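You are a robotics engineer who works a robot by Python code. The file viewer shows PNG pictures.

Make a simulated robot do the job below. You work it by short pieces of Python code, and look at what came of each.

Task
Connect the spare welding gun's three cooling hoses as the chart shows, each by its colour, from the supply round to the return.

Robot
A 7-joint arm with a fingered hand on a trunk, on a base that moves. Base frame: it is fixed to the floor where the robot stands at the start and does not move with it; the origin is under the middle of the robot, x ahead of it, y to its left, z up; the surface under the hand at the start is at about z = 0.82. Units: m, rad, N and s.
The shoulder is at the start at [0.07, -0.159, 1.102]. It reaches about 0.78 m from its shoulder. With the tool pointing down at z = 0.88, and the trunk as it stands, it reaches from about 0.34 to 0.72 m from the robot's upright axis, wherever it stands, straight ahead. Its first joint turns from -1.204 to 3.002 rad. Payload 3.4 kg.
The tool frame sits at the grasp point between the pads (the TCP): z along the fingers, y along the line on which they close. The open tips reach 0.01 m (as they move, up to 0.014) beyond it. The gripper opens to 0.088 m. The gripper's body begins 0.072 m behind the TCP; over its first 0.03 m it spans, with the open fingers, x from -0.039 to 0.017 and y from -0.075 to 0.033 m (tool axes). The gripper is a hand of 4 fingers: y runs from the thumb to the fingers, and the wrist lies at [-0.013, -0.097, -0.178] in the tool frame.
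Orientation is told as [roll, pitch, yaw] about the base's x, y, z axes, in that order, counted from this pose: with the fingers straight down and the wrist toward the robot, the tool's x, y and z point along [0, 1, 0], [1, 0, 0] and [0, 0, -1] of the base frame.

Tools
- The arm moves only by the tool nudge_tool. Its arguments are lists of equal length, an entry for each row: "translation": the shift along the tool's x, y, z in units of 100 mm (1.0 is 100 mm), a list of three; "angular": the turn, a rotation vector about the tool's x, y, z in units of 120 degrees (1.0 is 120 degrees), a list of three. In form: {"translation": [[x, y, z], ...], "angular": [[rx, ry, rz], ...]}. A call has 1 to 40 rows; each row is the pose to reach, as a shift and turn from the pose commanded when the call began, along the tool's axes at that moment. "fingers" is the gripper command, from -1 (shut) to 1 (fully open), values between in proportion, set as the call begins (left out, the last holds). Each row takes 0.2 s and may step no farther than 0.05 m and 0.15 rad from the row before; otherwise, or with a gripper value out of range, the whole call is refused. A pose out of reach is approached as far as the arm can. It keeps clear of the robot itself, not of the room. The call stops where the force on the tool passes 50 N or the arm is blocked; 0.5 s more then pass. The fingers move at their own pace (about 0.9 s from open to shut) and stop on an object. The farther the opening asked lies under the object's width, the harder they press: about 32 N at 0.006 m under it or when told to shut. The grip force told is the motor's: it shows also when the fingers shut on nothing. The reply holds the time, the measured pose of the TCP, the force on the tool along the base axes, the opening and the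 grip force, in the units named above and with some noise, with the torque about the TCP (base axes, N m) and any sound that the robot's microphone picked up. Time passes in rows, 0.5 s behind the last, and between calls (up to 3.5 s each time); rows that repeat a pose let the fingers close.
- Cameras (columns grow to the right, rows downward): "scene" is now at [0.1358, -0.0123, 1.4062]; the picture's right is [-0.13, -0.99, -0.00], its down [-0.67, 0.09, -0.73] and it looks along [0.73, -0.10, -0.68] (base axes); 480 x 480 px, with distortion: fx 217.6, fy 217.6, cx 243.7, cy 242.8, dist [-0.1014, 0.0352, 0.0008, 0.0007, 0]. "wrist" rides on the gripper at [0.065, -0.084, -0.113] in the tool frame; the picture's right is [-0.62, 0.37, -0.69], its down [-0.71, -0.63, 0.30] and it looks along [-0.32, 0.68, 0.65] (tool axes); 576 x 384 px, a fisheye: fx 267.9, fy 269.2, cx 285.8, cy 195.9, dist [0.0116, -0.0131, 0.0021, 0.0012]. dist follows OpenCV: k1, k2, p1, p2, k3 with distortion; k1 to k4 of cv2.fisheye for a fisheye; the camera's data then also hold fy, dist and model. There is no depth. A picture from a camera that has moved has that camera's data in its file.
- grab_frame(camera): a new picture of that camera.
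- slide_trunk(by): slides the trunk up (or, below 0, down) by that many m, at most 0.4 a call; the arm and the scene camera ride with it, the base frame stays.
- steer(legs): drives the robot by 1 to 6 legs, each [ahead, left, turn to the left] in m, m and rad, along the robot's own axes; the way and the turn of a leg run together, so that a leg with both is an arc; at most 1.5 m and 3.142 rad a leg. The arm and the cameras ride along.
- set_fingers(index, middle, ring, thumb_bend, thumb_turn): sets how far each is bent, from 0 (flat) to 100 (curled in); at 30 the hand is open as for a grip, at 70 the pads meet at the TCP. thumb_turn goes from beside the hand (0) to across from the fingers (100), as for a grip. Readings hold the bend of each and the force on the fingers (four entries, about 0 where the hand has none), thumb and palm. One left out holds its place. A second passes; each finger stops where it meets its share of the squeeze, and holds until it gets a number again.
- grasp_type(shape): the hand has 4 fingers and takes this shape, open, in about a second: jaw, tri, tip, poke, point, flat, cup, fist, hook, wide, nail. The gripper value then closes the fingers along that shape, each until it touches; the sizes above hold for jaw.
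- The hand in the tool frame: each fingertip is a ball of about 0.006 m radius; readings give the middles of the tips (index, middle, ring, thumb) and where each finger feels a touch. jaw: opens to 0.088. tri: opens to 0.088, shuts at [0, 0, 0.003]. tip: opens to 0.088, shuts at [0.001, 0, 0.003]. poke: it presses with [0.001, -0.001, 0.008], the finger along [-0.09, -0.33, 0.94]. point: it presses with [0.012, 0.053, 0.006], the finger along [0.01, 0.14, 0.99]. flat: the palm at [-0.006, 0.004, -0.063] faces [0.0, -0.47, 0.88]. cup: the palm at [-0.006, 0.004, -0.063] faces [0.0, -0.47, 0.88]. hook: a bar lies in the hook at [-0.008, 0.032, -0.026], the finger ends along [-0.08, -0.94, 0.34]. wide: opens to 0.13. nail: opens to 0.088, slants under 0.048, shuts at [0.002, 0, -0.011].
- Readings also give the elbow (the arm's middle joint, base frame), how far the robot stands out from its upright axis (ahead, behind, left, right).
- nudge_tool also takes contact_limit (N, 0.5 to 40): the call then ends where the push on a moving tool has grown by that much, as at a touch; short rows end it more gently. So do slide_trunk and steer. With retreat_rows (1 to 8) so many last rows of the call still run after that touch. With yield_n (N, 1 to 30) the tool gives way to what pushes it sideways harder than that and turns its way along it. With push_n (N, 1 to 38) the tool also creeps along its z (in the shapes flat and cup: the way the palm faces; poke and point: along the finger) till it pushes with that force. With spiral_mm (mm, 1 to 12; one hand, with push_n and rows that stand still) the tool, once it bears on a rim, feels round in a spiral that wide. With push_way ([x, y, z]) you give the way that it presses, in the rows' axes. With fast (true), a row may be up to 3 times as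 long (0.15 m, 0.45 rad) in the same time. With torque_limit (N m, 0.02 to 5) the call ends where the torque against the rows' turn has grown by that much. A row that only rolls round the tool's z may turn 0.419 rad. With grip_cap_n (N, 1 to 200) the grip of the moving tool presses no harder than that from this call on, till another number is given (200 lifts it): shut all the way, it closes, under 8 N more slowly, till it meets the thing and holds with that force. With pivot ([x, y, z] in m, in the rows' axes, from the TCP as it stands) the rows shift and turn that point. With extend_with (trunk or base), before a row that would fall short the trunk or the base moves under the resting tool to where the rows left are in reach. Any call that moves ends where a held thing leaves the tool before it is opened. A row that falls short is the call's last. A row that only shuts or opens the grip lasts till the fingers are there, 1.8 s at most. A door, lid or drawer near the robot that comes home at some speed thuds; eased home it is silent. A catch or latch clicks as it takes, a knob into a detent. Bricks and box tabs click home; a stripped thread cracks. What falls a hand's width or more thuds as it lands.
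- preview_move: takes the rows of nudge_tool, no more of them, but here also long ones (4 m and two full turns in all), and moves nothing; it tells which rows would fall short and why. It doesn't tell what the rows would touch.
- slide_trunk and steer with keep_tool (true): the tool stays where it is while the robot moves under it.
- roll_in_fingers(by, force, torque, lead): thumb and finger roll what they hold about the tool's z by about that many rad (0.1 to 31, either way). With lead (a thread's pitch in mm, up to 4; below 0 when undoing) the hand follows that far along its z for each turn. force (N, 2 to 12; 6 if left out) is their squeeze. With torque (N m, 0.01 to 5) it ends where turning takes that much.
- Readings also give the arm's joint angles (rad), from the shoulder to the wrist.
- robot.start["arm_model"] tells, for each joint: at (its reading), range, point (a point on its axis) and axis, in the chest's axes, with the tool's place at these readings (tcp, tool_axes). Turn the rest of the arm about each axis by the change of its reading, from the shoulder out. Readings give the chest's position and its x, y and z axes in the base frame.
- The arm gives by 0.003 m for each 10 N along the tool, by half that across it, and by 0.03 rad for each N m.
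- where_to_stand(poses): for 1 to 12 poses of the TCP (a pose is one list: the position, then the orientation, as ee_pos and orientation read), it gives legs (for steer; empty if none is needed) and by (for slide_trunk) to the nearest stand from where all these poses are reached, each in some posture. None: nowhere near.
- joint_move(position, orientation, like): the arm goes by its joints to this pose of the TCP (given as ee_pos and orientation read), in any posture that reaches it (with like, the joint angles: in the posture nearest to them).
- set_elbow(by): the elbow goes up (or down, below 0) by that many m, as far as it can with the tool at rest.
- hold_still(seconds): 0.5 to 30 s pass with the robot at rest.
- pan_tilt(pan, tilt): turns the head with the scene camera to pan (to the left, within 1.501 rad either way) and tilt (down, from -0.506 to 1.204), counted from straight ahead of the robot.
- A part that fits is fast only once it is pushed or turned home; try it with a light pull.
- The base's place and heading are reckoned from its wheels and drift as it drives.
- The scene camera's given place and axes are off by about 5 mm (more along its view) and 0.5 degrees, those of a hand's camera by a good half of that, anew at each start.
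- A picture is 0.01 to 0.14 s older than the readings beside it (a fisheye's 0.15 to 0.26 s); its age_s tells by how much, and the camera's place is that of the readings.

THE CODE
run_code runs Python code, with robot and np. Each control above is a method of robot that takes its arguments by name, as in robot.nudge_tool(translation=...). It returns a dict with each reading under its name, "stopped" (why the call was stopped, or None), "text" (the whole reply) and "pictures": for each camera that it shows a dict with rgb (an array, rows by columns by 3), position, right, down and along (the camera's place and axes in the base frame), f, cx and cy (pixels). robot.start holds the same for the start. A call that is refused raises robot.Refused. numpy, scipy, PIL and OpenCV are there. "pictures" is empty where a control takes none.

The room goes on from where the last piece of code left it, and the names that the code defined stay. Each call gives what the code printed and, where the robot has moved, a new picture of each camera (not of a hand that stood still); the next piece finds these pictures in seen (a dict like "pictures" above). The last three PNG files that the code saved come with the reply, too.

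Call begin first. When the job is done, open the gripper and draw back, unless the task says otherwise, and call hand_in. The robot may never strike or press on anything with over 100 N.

Request:
begin()

```text
The code runs in /workdir/runs/start0.
clock: 0.0
ee_pos: [0.4501, 0.0817, 1.1526]
orientation: [0.0, 0.002, 0.002]
force: [-0.2, 0.9, -0.2]
ft_torque: [-0.02, 0.01, 0.01]
gripper_width: 0.0874
grip_force: 0.2
shape: jaw
bend: [30.0, 30.0, 30.0, 30.0, 97.0]
finger forces: [0.0, 0.0, 0.0, 0.0, 0.0, 0.0]
fingertips: [[0.0051, 0.0493, 0.0019], [-0.0093, 0.0502, 0.0036], [-0.0238, 0.0501, 0.0005], [0.0003, -0.0497, 0.0012]]
joint angles: [2.232, 0.284, 1.593, 1.649, 1.588, 1.595, -1.777]
elbow: [0.2875, -0.2087, 1.274]
trunk travel left (down, up): [-0.725, 0.115]
robot x, y, heading: [0.0, 0.0036, -0.006]
stands out: [0.514, 0.225, 0.224, 0.266]
chest position: [-0.0002, -0.0014, 1.1026]
chest axes: [[1.0, 0.0, -0.0006], [0.0, 1.0, 0.0006], [0.0006, -0.0006, 1.0]]
head pan, tilt: [-0.134, 0.745]
at 0 s; pictures: scene, wrist
```

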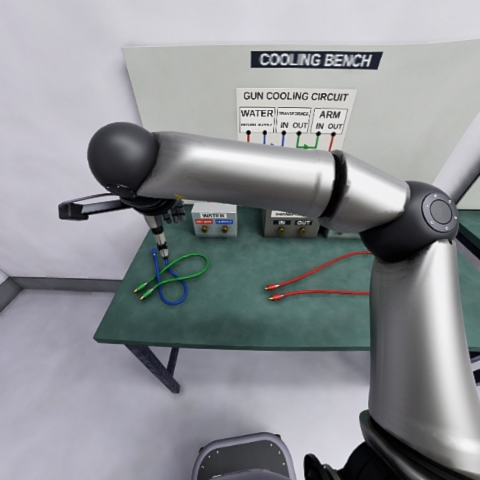

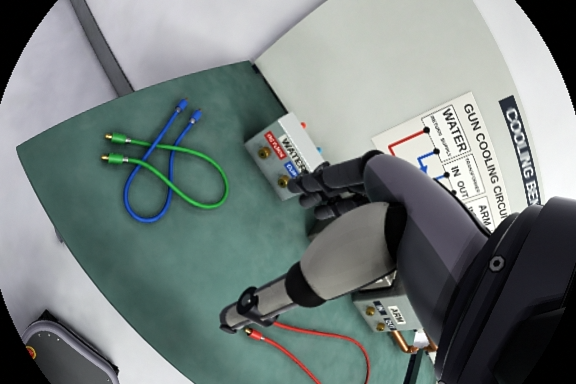

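```python
import numpy as np, cv2
from PIL import Image
s=robot.start
print({k:v for k,v in s.items() if k not in('pictures','text')})
for k,p in s['pictures'].items():
    print(k,{a:b for a,b in p.items() if a!='rgb'})
def save(img,name,scale=2,box=None):
    if isinstance(img,dict): img=img['rgb']
    im=Image.fromarray(np.asarray(img).astype(np.uint8))
    if box: im=im.crop(box)
    im=im.resize((int(im.width*scale),int(im.height*scale)),Image.LANCZOS)
    im.save(name)
save(s['pictures']['scene'],'a.png',2.5)
save(s['pictures']['wrist'],'b.png',2.5)
```

```text
{'stopped': None, 'clock': 0.0, 'ee_pos': [0.4501, 0.0817, 1.1526], 'orientation': [0.0, 0.002, 0.002], 'force': [-0.2, 0.9, -0.2], 'ft_torque': [-0.02, 0.01, 0.01], 'gripper_width': 0.0874, 'grip_force': 0.2, 'shape': 'jaw', 'bend': [30.0, 30.0, 30.0, 30.0, 97.0], 'finger forces': [0.0, 0.0, 0.0, 0.0, 0.0, 0.0], 'fingertips': [[0.0051, 0.0493, 0.0019], [-0.0093, 0.0502, 0.0036], [-0.0238, 0.0501, 0.0005], [0.0003, -0.0497, 0.0012]], 'joint angles': [2.232, 0.284, 1.593, 1.649, 1.588, 1.595, -1.777], 'elbow': [0.2875, -0.2087, 1.274], 'trunk travel left (down, up)': [-0.725, 0.115], 'robot x, y, heading': [0.0, 0.0036, -0.006], 'stands out': [0.514, 0.225, 0.224, 0.266], 'chest position': [-0.0002, -0.0014, 1.1026], 'chest axes': [[1.0, 0.0, -0.0006], [0.0, 1.0, 0.0006], [0.0006, -0.0006, 1.0]], 'head pan, tilt': [-0.134, 0.745], 'arm_model': {'at': [2.23245, 0.28519, 1.59349, 1.64986, 1.58912, 1.59523, -1.77657], 'range': [[-1.15192, 2.96706], [-0.40143, 2.56563], [-2.56563, 2.56563], [0.03491, 2.51327], [-2.86234, 2.86234], [-2.00713, 2.00713], [-3.00197, 3.00197]], 'point': [[0.0693, -0.0915, 0.0004], [0.0693, -0.1581, 0.0004], [0.1328, -0.1817, 0.0499], [0.287, -0.2093, 0.1709], [0.3228, -0.1236, 0.2016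], [0.3521, 0.0709, 0.23], [0.3852, 0.071, 0.186]], 'axis': [[0.0, -1.0, 0.0006], [0.6149, -0.0005, -0.7886], [0.7568, -0.2809, 0.5902], [-0.6198, -0.0213, 0.7845], [0.1474, 0.9787, 0.143], [-0.782, 0.2038, -0.589], [0.6018, 0.001, -0.7987]], 'slides': [False, False, False, False, False, False, False], 'tcp': [0.4489, 0.0837, 0.0521], 'tool_axes': [[-0.0011, 1.0, 0.0005], [1.0, 0.0011, -0.0001], [-0.0001, 0.0005, -1.0]]}}
scene {'position': array([ 0.1358, -0.0123,  1.4062]), 'right': array([-1.34e-01, -9.91e-01, -5.00e-04]), 'down': array([-0.6728,  0.0914, -0.7342]), 'along': array([ 0.7276, -0.0981, -0.6789]), 'f': 217.6, 'cx': 243.7, 'cy': 242.8, 'fy': 217.6, 'dist': array([-0.1014,  0.0352,  0.0008,  0.0007,  0.    ]), 'model': 'radial', 'age_s': 0.021}
wrist {'position': array([0.3663, 0.1479, 1.2684]), 'right': array([ 0.3703, -0.6197,  0.692 ]), 'down': array([-0.6286, -0.7157, -0.3046]), 'along': array([ 0.6839, -0.3222, -0.6545]), 'f': 267.9, 'cx': 285.8, 'cy': 195.9, 'fy': 269.2, 'dist': array([ 0.0116, -0.0131,  0.0021,  0.0012]), 'model': 'fisheye', 'age_s': 0.167}
at 0 s; pictures: a.png, b.png
```

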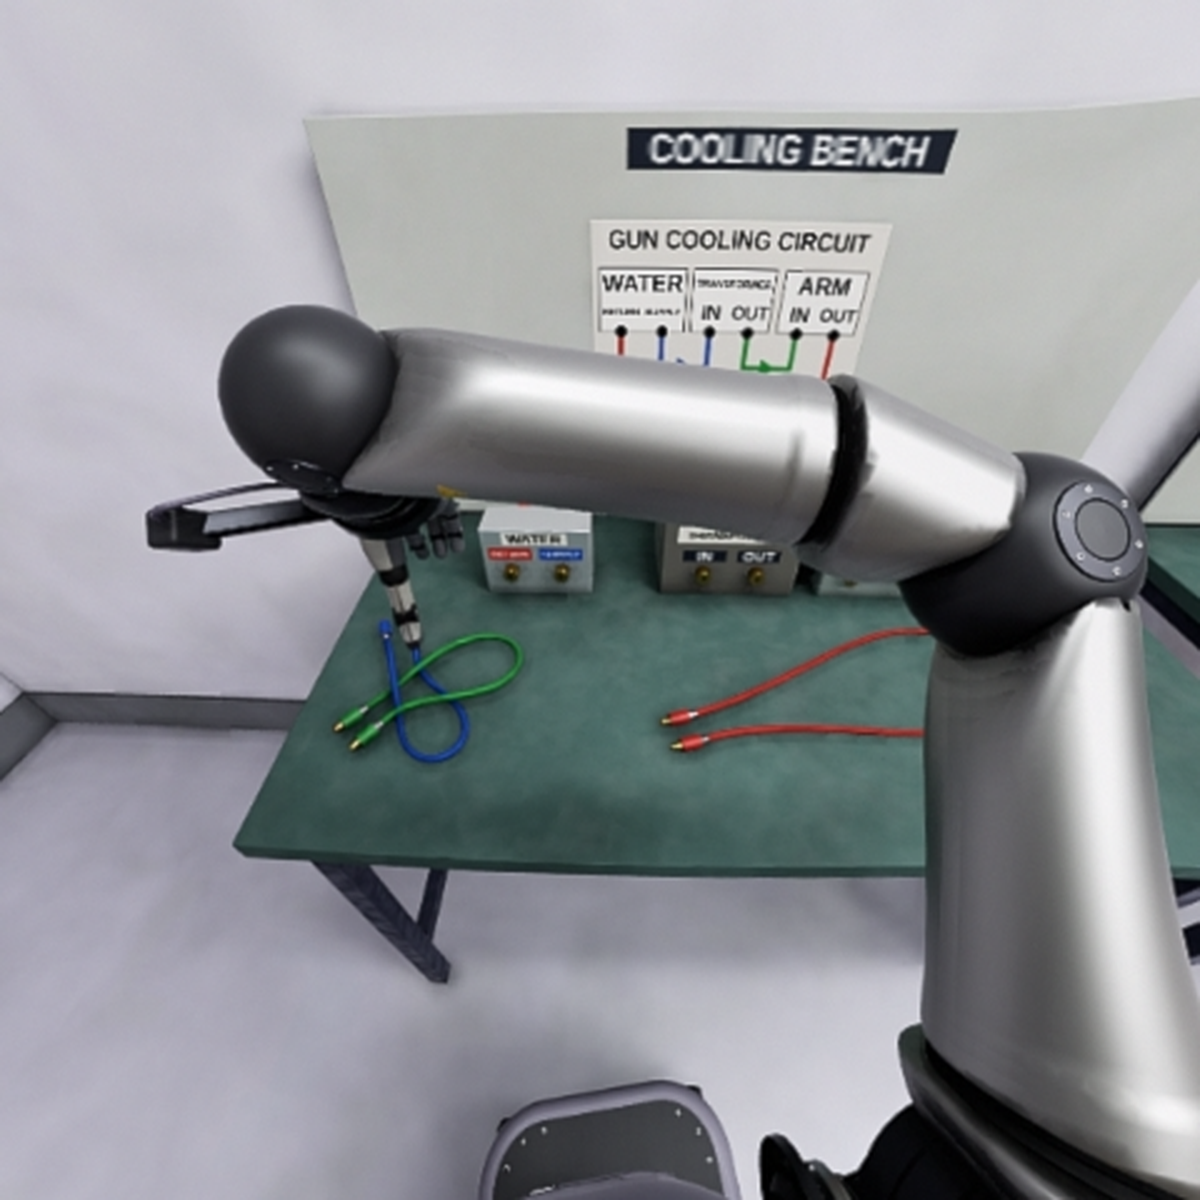

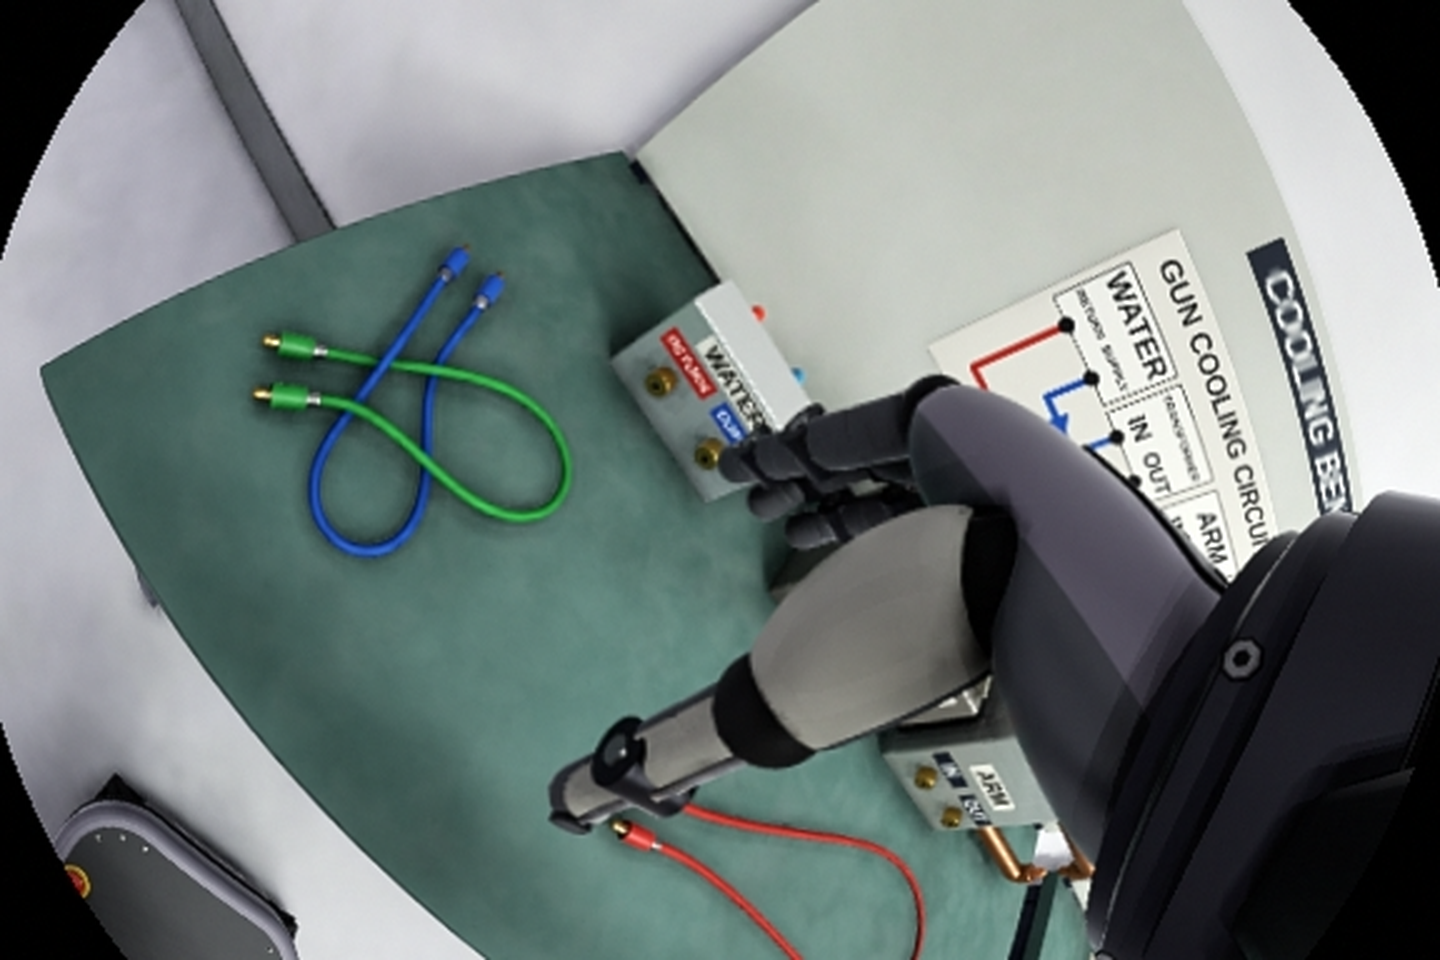

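```python
from scipy.spatial.transform import Rotation as Rot, Slerp
import time, json
R0=np.array([[0,1,0],[1,0,0],[0,0,-1.]]).T
def o2R(o): return Rot.from_euler('xyz',o).as_matrix()@R0
def R2o(R): return Rot.from_matrix(R@R0.T).as_euler('xyz')
def ray(p,u,v):
    K=np.array([[p['f'],0,p['cx']],[0,p.get('fy',p['f']),p['cy']],[0,0,1.]])
    pt=np.array([[[u,v]]],float)
    if p['model']=='fisheye':
        x=(u-p['cx'])/p['f']; y=(v-p['cy'])/p['fy']; td=np.hypot(x,y); k=p['dist']; t=td
        for i in range(20):
            t=td/(1+k[0]*t**2+k[1]*t**4+k[2]*t**6+k[3]*t**8)
        d=np.array([x/td*np.sin(t),y/td*np.sin(t),np.cos(t)]) if td>1e-9 else np.array([0,0,1.])
    else:
        q=cv2.undistortPointsIter(pt,K,np.array(p['dist']),None,None,(cv2.TERM_CRITERIA_COUNT,50,0))[0,0]
        d=np.array([q[0],q[1],1.])
    w=d[0]*np.array(p['right'])+d[1]*np.array(p['down'])+d[2]*np.array(p['along'])
    return np.array(p['position'],float),w/np.linalg.norm(w)
def proj(p,X):
    X=np.asarray(X,float); one=X.ndim==1; X=X.reshape(-1,3)-p['position']
    c=np.stack([X@p['right'],X@p['down'],X@p['along']],1); k=p['dist']
    if p['model']=='fisheye':
        r=np.hypot(c[:,0],c[:,1]); t=np.arctan2(r,c[:,2]); td=t*(1+k[0]*t**2+k[1]*t**4+k[2]*t**6+k[3]*t**8)
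        x=c[:,0]/np.maximum(r,1e-12)*td; y=c[:,1]/np.maximum(r,1e-12)*td
    else:
        a=c[:,0]/c[:,2]; b=c[:,1]/c[:,2]; r2=a*a+b*b; g=1+k[0]*r2+k[1]*r2**2+k[4]*r2**3
        x=a*g+2*k[2]*a*b+k[3]*(r2+2*a*a); y=b*g+k[2]*(r2+2*b*b)+2*k[3]*a*b
    o=np.stack([p['f']*x+p['cx'],p.get('fy',p['f'])*y+p['cy']],1)
    return o[0] if one else o
def onz(p,u,v,z):
    o,d=ray(p,u,v); return o+d*(z-o[2])/d[2]
def onplane(p,u,v,P,n):
    o,d=ray(p,u,v); return o+d*((np.array(P)-o)@n)/(d@n)
def tri(obs):
    A=np.zeros((3,3)); b=np.zeros(3); rs=[]
    for p,u,v in obs:
        o,d=ray(p,u,v); M=np.eye(3)-np.outer(d,d); A+=M; b+=M@o; rs.append((o,M))
    X=np.linalg.solve(A,b)
    return X,[round(float(np.linalg.norm(M@(X-o)))*1000,1) for o,M in rs]
np.set_printoptions(precision=4,suppress=True,linewidth=150)
S0=s['pictures']['scene']; W0=s['pictures']['wrist']
pts={'ret':((512,573),(660,382)),'sup':((562,573),(708,455)),'g1tip':((337,728),(268,341)),'g2tip':((353,747),(257,394)),'r2tip':((672,748),(618,826)),'corner':((235,846),(42,370)),'b1':((385,627),(457,261))}
for k,(a,b) in pts.items():
    print(k,*tri([(S0,a[0]/2.5-.3,a[1]/2.5-.3),(W0,b[0]/2.5-.3,b[1]/2.5-.3)]))
r=robot.set_elbow(by=-0.25)
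print(r['text'])
```

```text
ret [0.833  0.053  0.8555] [2.7, 2.7]
sup [ 0.8148 -0.0268  0.86  ] [1.7, 1.7]
g1tip [0.5958 0.2989 0.8019] [0.3, 0.3]
g2tip [0.5606 0.2699 0.8042] [0.7, 0.7]
r2tip [ 0.4958 -0.1391  0.8294] [3.4, 3.4]
corner [0.4434 0.3917 0.7953] [2.7, 2.7]
b1 [0.7965 0.2663 0.7956] [2.1, 2.1]
clock: 1.3
ee_pos: [0.4504, 0.0819, 1.1526]
orientation: [0.002, 0.002, 0.002]
force: [-0.4, -0.3, -0.2]
ft_torque: [-0.01, 0.01, -0.01]
gripper_width: 0.0874
grip_force: 0.2
shape: jaw
bend: [30.0, 30.0, 30.0, 30.0, 97.0]
finger forces: [0.1, 0.0, 0.0, 0.0, 0.1, 0.0]
fingertips: [[0.0051, 0.0493, 0.0019], [-0.0093, 0.0502, 0.0036], [-0.0238, 0.0501, 0.0005], [0.0003, -0.0497, 0.0012]]
joint angles: [1.812, 0.171, 2.079, 1.646, 1.168, 1.998, -1.859]
elbow: [0.3399, -0.1818, 1.1811]
out of reach, approached as far as the arm can: row 1
trunk travel left (down, up): [-0.725, 0.115]
robot x, y, heading: [0.0, 0.0036, -0.006]
stands out: [0.515, 0.225, 0.224, 0.247]
chest position: [0.0014, -0.0016, 1.1009]
chest axes: [[1.0, 0.0, -0.0007], [0.0, 1.0, 0.0005], [0.0007, -0.0005, 1.0]]
head pan, tilt: [-0.134, 0.745]
at 1 s; pictures: scene, wrist
```

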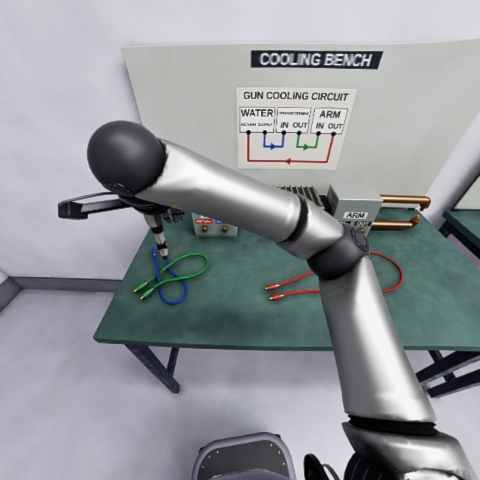

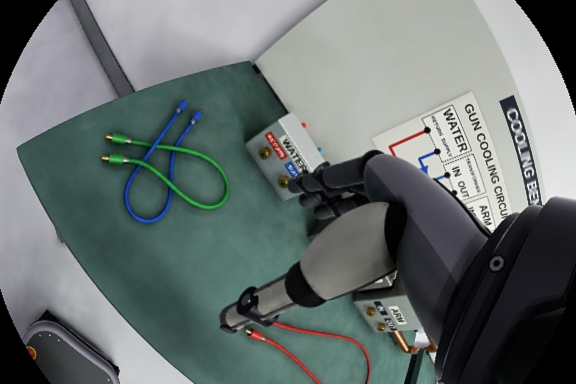

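```python
class St: pass
st=St(); st.r=r
def upd(r):
    st.r=r; return r
def cur():
    return np.array(st.r['ee_pos']),o2R(st.r['orientation'])
def brief(r=None):
    r=r or st.r
    print('t',r['clock'],'pos',r['ee_pos'],'ori',r['orientation'],'F',r['force'],'T',r['ft_torque'],'w',r['gripper_width'],'gf',r['grip_force'],'stop',r['stopped'])
    keys=('clock','ee_pos','orientation','force','ft_torque','gripper_width','grip_force','shape','bend','finger forces','fingertips','joint angles','elbow','trunk travel','robot x','stands out','chest','head pan')
    for l in r['text'].split('\n'):
        if not l.startswith(keys): print('   >',l)
def rows_for(way,p0,Rr0,step=0.03,astep=0.1):
    T=[];A=[]; pa,Ra=p0,Rr0
    for pb,Rb in way:
        pb=np.asarray(pb,float)
        rv=Rot.from_matrix(Ra.T@Rb).as_rotvec()
        n=max(1,int(np.ceil(max(np.linalg.norm(pb-pa)/step,np.linalg.norm(rv)/astep)-1e-9)))
        for i in range(1,n+1):
            p=pa+(pb-pa)*i/n; R=Ra@Rot.from_rotvec(rv*i/n).as_matrix()
            T.append((Rr0.T@(p-p0)*10).tolist()); A.append((Rot.from_matrix(Rr0.T@R).as_rotvec()/(2*np.pi/3)).tolist())
        pa,Ra=pb,Rb
    return T,A
def path(way,step=0.03,astep=0.1,hold=0,quiet=False,**kw):
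    p0,Rr0=cur()
    T,A=rows_for(way,p0,Rr0,step,astep)
    T+= [T[-1]]*hold; A+=[A[-1]]*hold
    assert len(T)<=40,len(T)
    r=upd(robot.nudge_tool(translation=T,angular=A,**kw))
    if not quiet: brief(r)
    return r
def go(p=None,R=None,**kw):
    p0,Rr0=cur()
    if p is None: p=p0
    if R is None: R=Rr0
    R=np.asarray(R,float)
    if R.shape==(3,): R=o2R(R)
    return path([(p,R)],**kw)
def prev(way,step=0.05,astep=0.15):
    p0,Rr0=cur()
    T,A=rows_for(way,p0,Rr0,step,astep)
    r=robot.preview_move(translation=T,angular=A)
    print(r['text']); return r
def grab(c):
    r=robot.grab_frame(camera=c); return r['pictures'][c]
r=go([0.40,-0.33,1.08],[0,0,0])
print(r['joint angles'],r['elbow'])
S1=r['pictures']['scene'];W1=r['pictures']['wrist']
save(S1,'a.png',2.5);save(W1,'b.png',2.5)
```

```text
t 5.5 pos [0.3996, -0.3288, 1.0817] ori [0.002, 0.002, 0.002] F [0.0, -1.0, 0.4] T [0.01, 0.02, 0.02] w 0.0874 gf 0.1 stop None
   > joints allow a turn about the tool's z of: [0.873, -0.175]
[1.939, 1.656, 1.789, 2.1, 1.564, 1.51, -2.697] [0.0678, -0.4407, 1.1088]
Traceback (most recent call last):
  File "code3", line 49, in <module>
    S1=r['pictures']['scene'];W1=r['pictures']['wrist']
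       ~~~~~~~~~~~~~^^^^^^^^^
KeyError: 'scene'
at 6 s; pictures: scene, wrist
```

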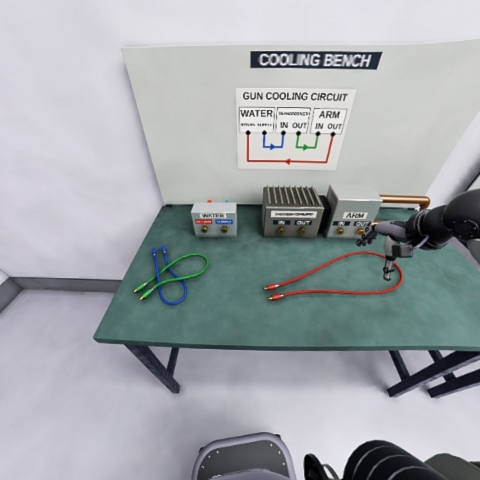

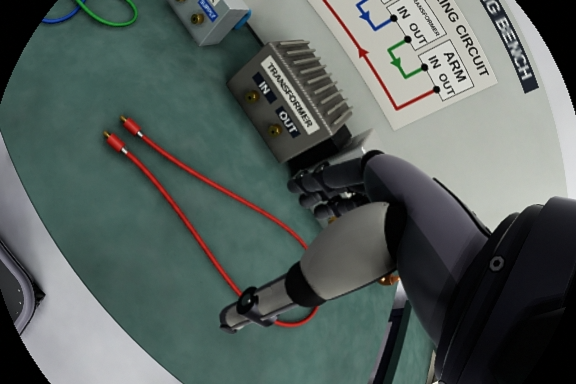

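```python
S1=seen['scene'];W1=seen['wrist']
print(r['pictures'].keys())
save(S1,'a.png',4,(100,170,440,350));save(W1,'b.png',2.5)
save(W0,'c.png',6,(80,70,330,240))
```

```text
dict_keys([])
at 6 s; pictures: a.png, b.png, c.png
```

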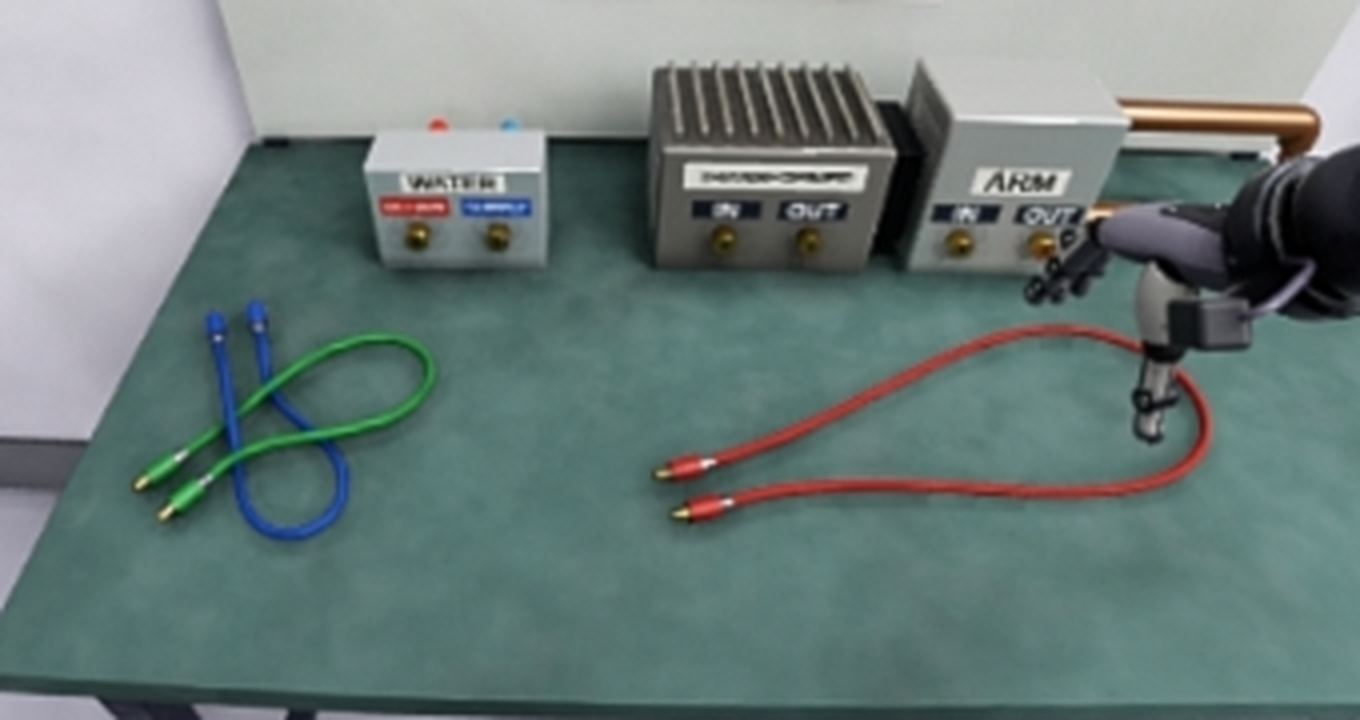

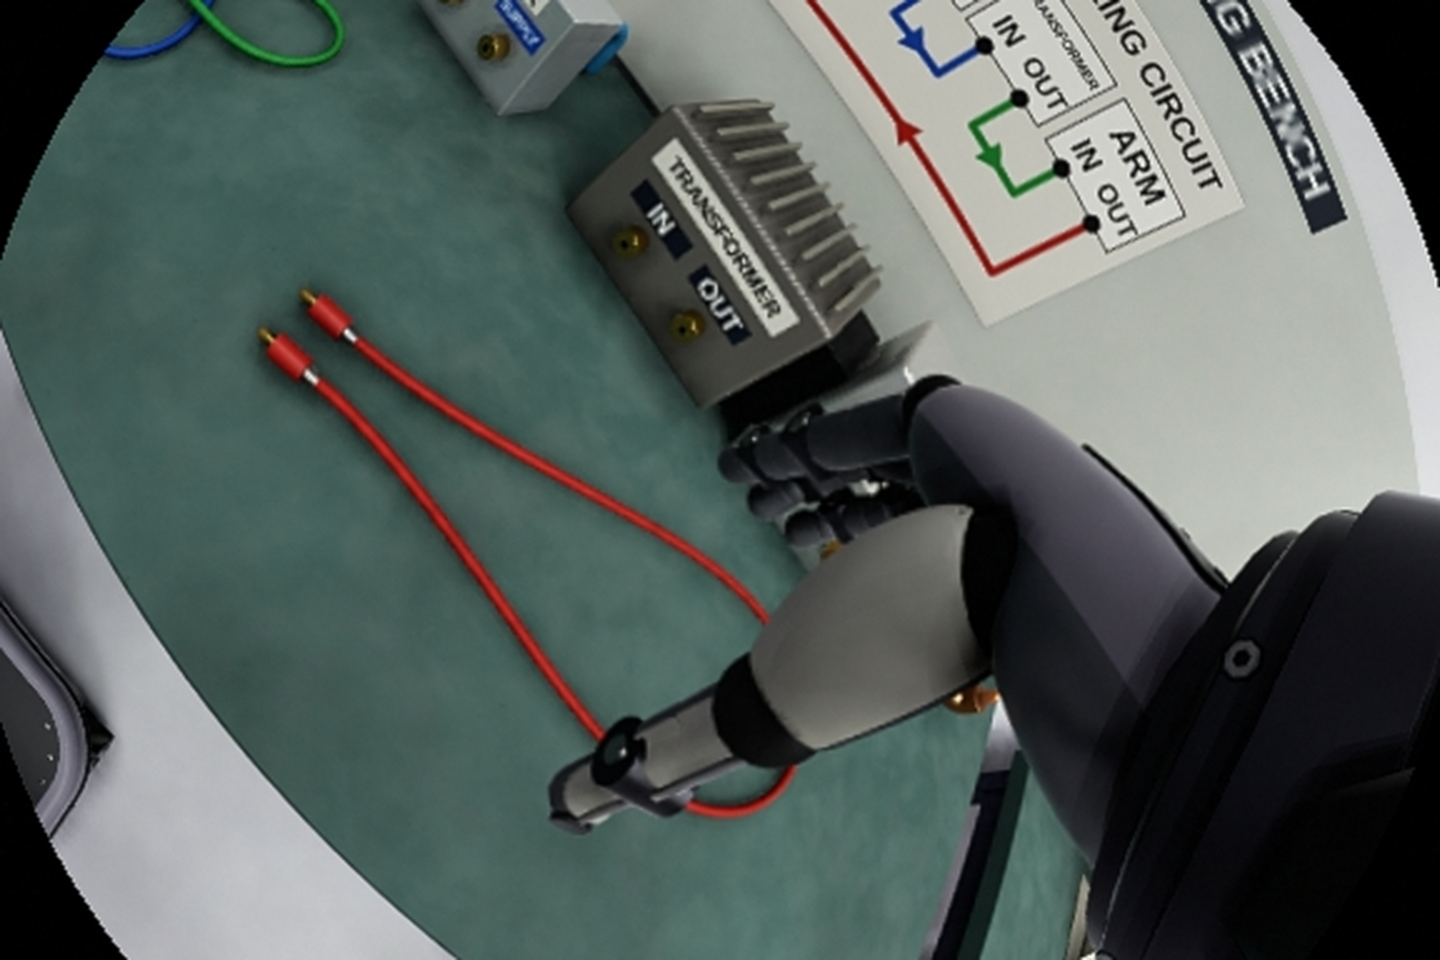

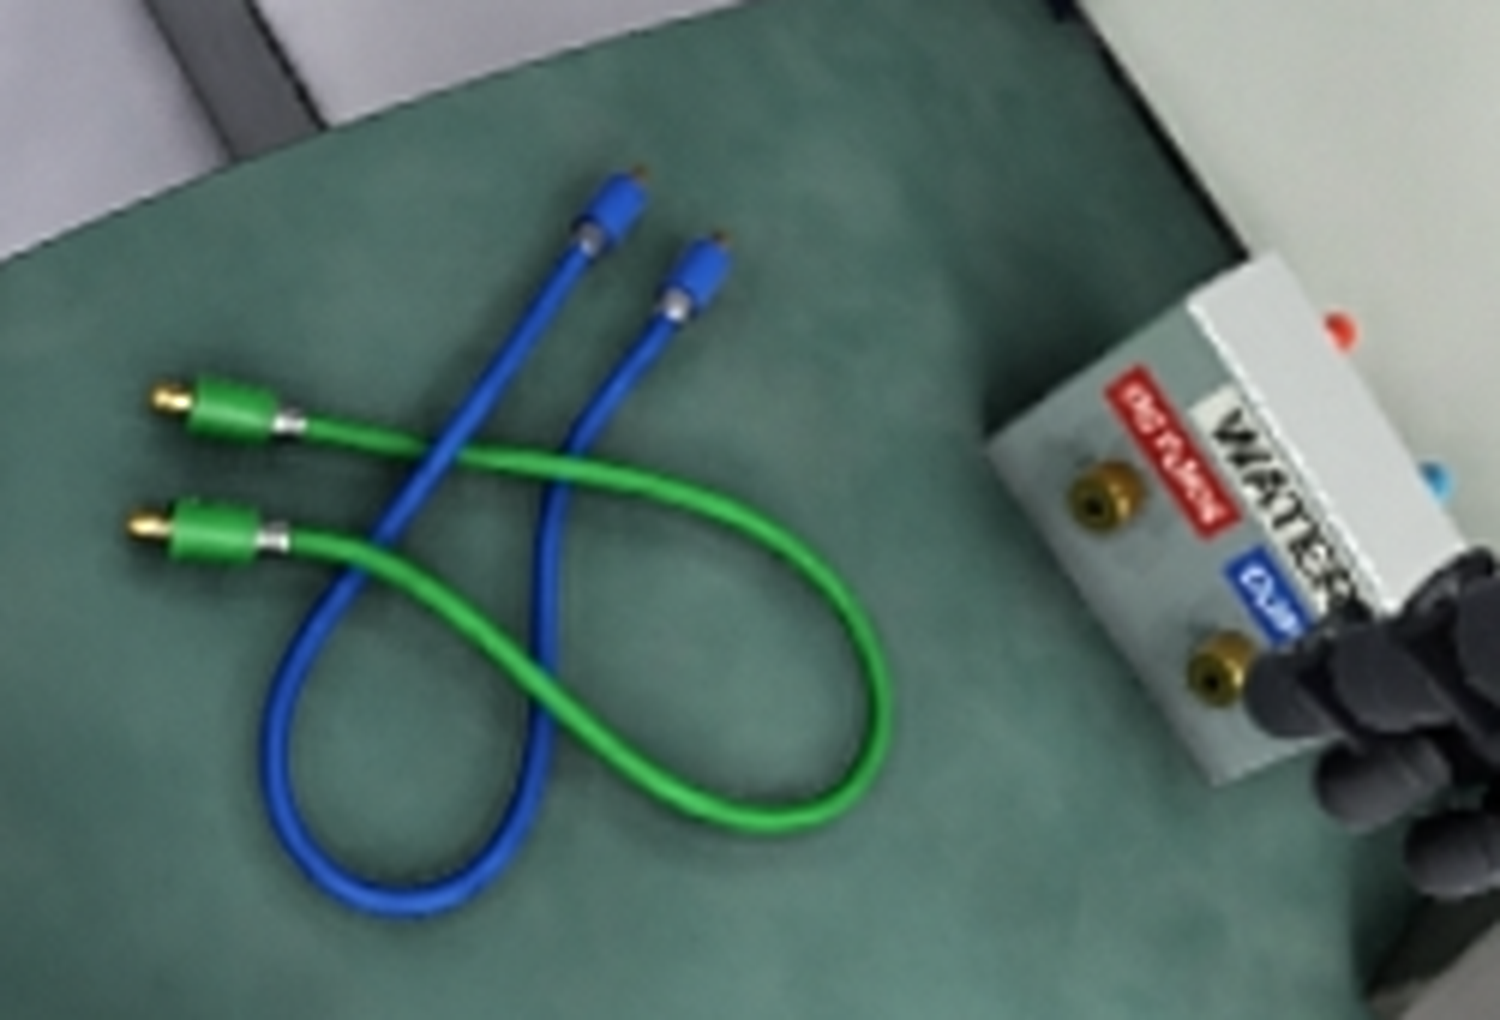

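```python
def sc(u,v): return (S1,100+(u+.5)/4-.5,170+(v+.5)/4-.5)
def w1(u,v): return (W1,(u+.5)/2.5-.5,(v+.5)/2.5-.5)
def w0(u,v): return (W0,(u+.5)/2.5-.5,(v+.5)/2.5-.5)
def w0c(u,v): return (W0,80+(u+.5)/6-.5,70+(v+.5)/6-.5)
obs={'ret':[sc(416,239),w0c(1093,510)],
'sup':[sc(497,240),w0c(1212,683),w1(489,50)],
'tin':[sc(723,243),w1(622,245)],
'tout':[sc(809,245),w1(683,328)],
'ain':[sc(960,247),w0(922,779)],
'aout':[sc(1043,248),w0(949,818)],
'water_bl':[sc(384,266),w0c(988,447)],
'water_br':[sc(547,267),w0c(1217,785),w1(500,113)],
'water_tl':[sc(365,170),w0c(1188,300)],
'tr_bl':[sc(655,268),w1(567,208)],
'tr_br':[sc(864,271),w1(703,407)],
'tr_tl':[sc(663,148),w1(672,108)],
'tr_tr':[sc(896,151),w1(832,335)],
'r1tip':[sc(655,475),w1(303,292)],
'r2tip':[sc(673,514),w1(262,331),w0(614,824)],
'r1fer':[sc(709,464),w1(349,335)],
'r2fer':[sc(727,503),w1(310,377),w0(656,846)],
'g1tip':[sc(135,489),w0c(152,397)],
'g1fer':[sc(179,457),w0c(289,422)],
'g2tip':[sc(161,518),w0c(129,526)],
'g2fer':[sc(205,481),w0c(272,540)],
'b1fer':[sc(218,338),w0c(590,240)],
'b2fer':[sc(259,327),w0c(677,306)],
}
P={}
for k,o in obs.items():
    X,e=tri(o);P[k]=X;print(k,X,e)
def topview(p,z,xr,yr,res=0.001):
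    xs=np.arange(xr[1],xr[0],-res); ys=np.arange(yr[1],yr[0],-res)
    Y,X=np.meshgrid(ys,xs); pts=np.stack([X.ravel(),Y.ravel(),np.full(X.size,z)],1)
    uv=proj(p,pts).astype(np.float32)
    front=((pts-p['position'])@p['along'])>(-0.05 if p['model']=='fisheye' else 0.05)
    uv[~front]=-10
    im=cv2.remap(np.ascontiguousarray(p['rgb']),uv[:,0].reshape(X.shape),uv[:,1].reshape(X.shape),cv2.INTER_CUBIC)
    return im
def grid(im,xr,yr,res,g=0.05):
    im=im.copy()
    for x in np.arange(np.ceil(xr[0]/g)*g,xr[1],g):
        v=int(round((xr[1]-x)/res)); ov=im.copy(); cv2.line(ov,(0,v),(im.shape[1],v),(255,255,255),1); im=cv2.addWeighted(ov,.3,im,.7,0); cv2.putText(im,'%.2f'%x,(2,v-2),0,.45,(255,255,0),1)
    for y in np.arange(np.ceil(yr[0]/g)*g,yr[1],g):
        u=int(round((yr[1]-y)/res)); ov=im.copy(); cv2.line(ov,(u,0),(u,im.shape[0]),(255,255,255),1); im=cv2.addWeighted(ov,.3,im,.7,0); cv2.putText(im,'%.2f'%y,(u+2,12),0,.45,(255,255,0),1)
    return im
xr=(0.2,1.0);yr=(-0.95,0.45)
save(grid(topview(S1,0.822,xr,yr),xr,yr,0.001,0.1),'a.png',1)
```

```text
ret [0.816  0.0547 0.8647] [0.6, 0.6]
sup [ 0.8035 -0.0248  0.8658] [1.6, 0.1, 1.6]
tin [ 0.7664 -0.2432  0.8653] [0.4, 0.4]
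tout [ 0.7533 -0.327   0.8664] [1.3, 1.3]
ain [ 0.7364 -0.4813  0.8608] [1.0, 1.0]
aout [ 0.7246 -0.5676  0.8601] [1.1, 1.1]
water_bl [0.8484 0.0948 0.8102] [3.6, 3.6]
water_br [ 0.81   -0.071   0.8228] [5.0, 2.3, 3.0]
water_tl [0.8444 0.0952 0.9355] [3.6, 3.6]
tr_bl [ 0.7906 -0.1832  0.8237] [3.2, 3.2]
tr_br [ 0.7533 -0.3939  0.8267] [2.8, 2.8]
tr_tl [ 0.7967 -0.1837  0.9625] [1.2, 1.2]
tr_tr [ 0.7566 -0.3944  0.9689] [1.8, 1.8]
r1tip [ 0.537  -0.131   0.8249] [1.1, 1.1]
r2tip [ 0.4973 -0.1378  0.8277] [1.3, 0.1, 1.4]
r1fer [ 0.5375 -0.175   0.8318] [1.8, 1.8]
r2fer [ 0.5006 -0.1809  0.8306] [2.3, 0.5, 2.4]
g1tip [0.5942 0.3027 0.7995] [0.2, 0.2]
g1fer [0.6247 0.2691 0.8004] [1.6, 1.6]
g2tip [0.5578 0.2715 0.8055] [0.4, 0.4]
g2fer [0.5901 0.2395 0.8072] [0.4, 0.4]
b1fer [0.7771 0.2616 0.7936] [1.7, 1.7]
b2fer [0.7816 0.2192 0.8003] [2.6, 2.6]
at 6 s; pictures: a.png
```

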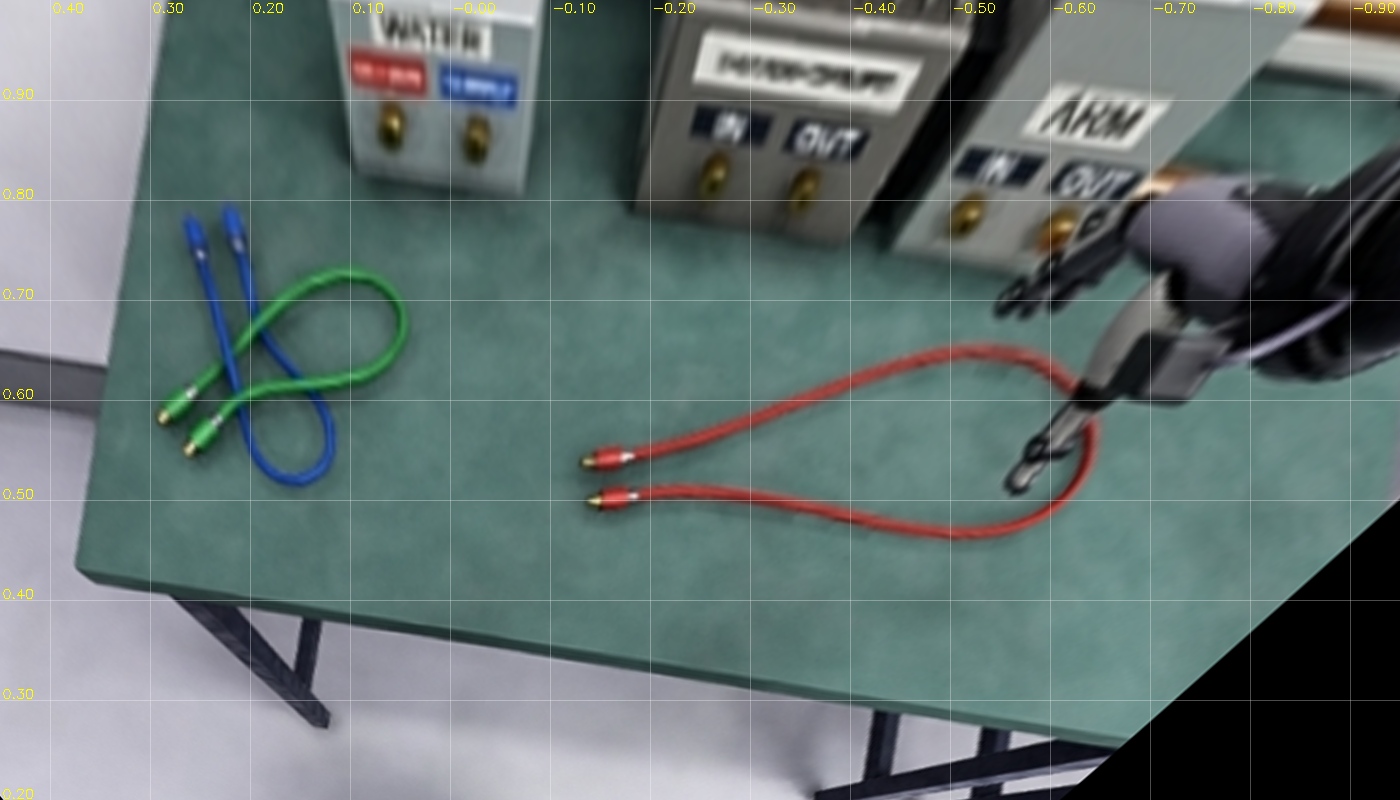

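```python
def fing(f,n=3,**kw):
    r=upd(robot.nudge_tool(translation=[[0,0,0]]*n,angular=[[0,0,0]]*n,fingers=f,**kw)); return r
ims=[]
for sh in ['tri','tip']:
    r=upd(robot.grasp_type(shape=sh)); print(sh,r['fingertips'],r['bend'])
    for f in [0,-0.25,-0.55,-0.75]:
        r=fing(f,2); print(f,r['gripper_width'],r['fingertips'],r['bend'],r['clock'])
        if f==-0.55: ims.append(grab('wrist')['rgb']); ims.append(grab('scene')['rgb'])
save(np.vstack([ims[0],ims[2]]),'a.png',1.6)
save(np.hstack([ims[1][180:300,330:480],ims[3][180:300,330:480]]),'b.png',5)
```

```text
tri [[0.0076, 0.0491, 0.0013], [-0.0072, 0.0502, 0.003], [-0.0214, -0.0057, -0.0413], [0.0003, -0.0497, 0.0012]] [31.0, 30.0, 91.0, 30.0, 97.0]
0 0.0429 [[0.0068, 0.0287, 0.0028], [-0.0063, 0.0285, 0.0028], [-0.0198, -0.0056, -0.0462], [0.0002, -0.0277, 0.001]] [50.0, 50.0, 95.0, 50.0, 100.0] 8.0
-0.25 0.033 [[0.0076, 0.0216, 0.0024], [-0.0072, 0.0217, 0.0032], [-0.0212, -0.0056, -0.0473], [-0.0001, -0.0229, 0.0021]] [55.0, 55.0, 95.0, 56.0, 100.0] 9.1
-0.55 0.0184 [[0.0076, 0.0164, 0.0036], [-0.0066, 0.0153, 0.0027], [-0.0212, -0.0056, -0.0473], [-0.0004, -0.0168, 0.0024]] [61.0, 61.0, 95.0, 62.0, 100.0] 10.5
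-0.75 0.0098 [[0.0072, 0.0101, 0.0023], [-0.0085, 0.0111, 0.0026], [-0.0212, -0.0056, -0.0473], [0.0005, -0.0093, 0.0019]] [67.0, 66.0, 95.0, 66.0, 100.0] 11.5
tip [[0.0012, 0.0476, 0.0016], [-0.0075, -0.0034, -0.0381], [-0.0212, -0.0052, -0.0463], [-0.0007, -0.0482, 0.0022]] [31.0, 92.0, 95.0, 33.0, 98.0]
0 0.0433 [[-0.0002, 0.0279, 0.0025], [-0.0066, -0.0025, -0.0402], [-0.0212, -0.0052, -0.0463], [0.0002, -0.029, 0.0027]] [50.0, 93.0, 95.0, 51.0, 100.0] 13.8
-0.25 0.0312 [[0.0, 0.0219, 0.0027], [-0.006, -0.0031, -0.039], [-0.0212, -0.0052, -0.0463], [0.0001, -0.023, 0.0033]] [55.0, 93.0, 95.0, 56.0, 100.0] 14.8
-0.55 0.0192 [[0.0004, 0.0149, 0.0029], [-0.006, -0.0031, -0.039], [-0.0214, -0.0068, -0.0463], [-0.0003, -0.0165, 0.0019]] [62.0, 93.0, 95.0, 61.0, 100.0] 16.1
-0.75 0.0101 [[0.0001, 0.0115, 0.0033], [-0.006, -0.0031, -0.039], [-0.0214, -0.0068, -0.0463], [-0.0001, -0.0102, 0.0015]] [65.0, 93.0, 95.0, 66.0, 100.0] 17.2
at 17 s; pictures: scene, wrist, a.png, b.png
```

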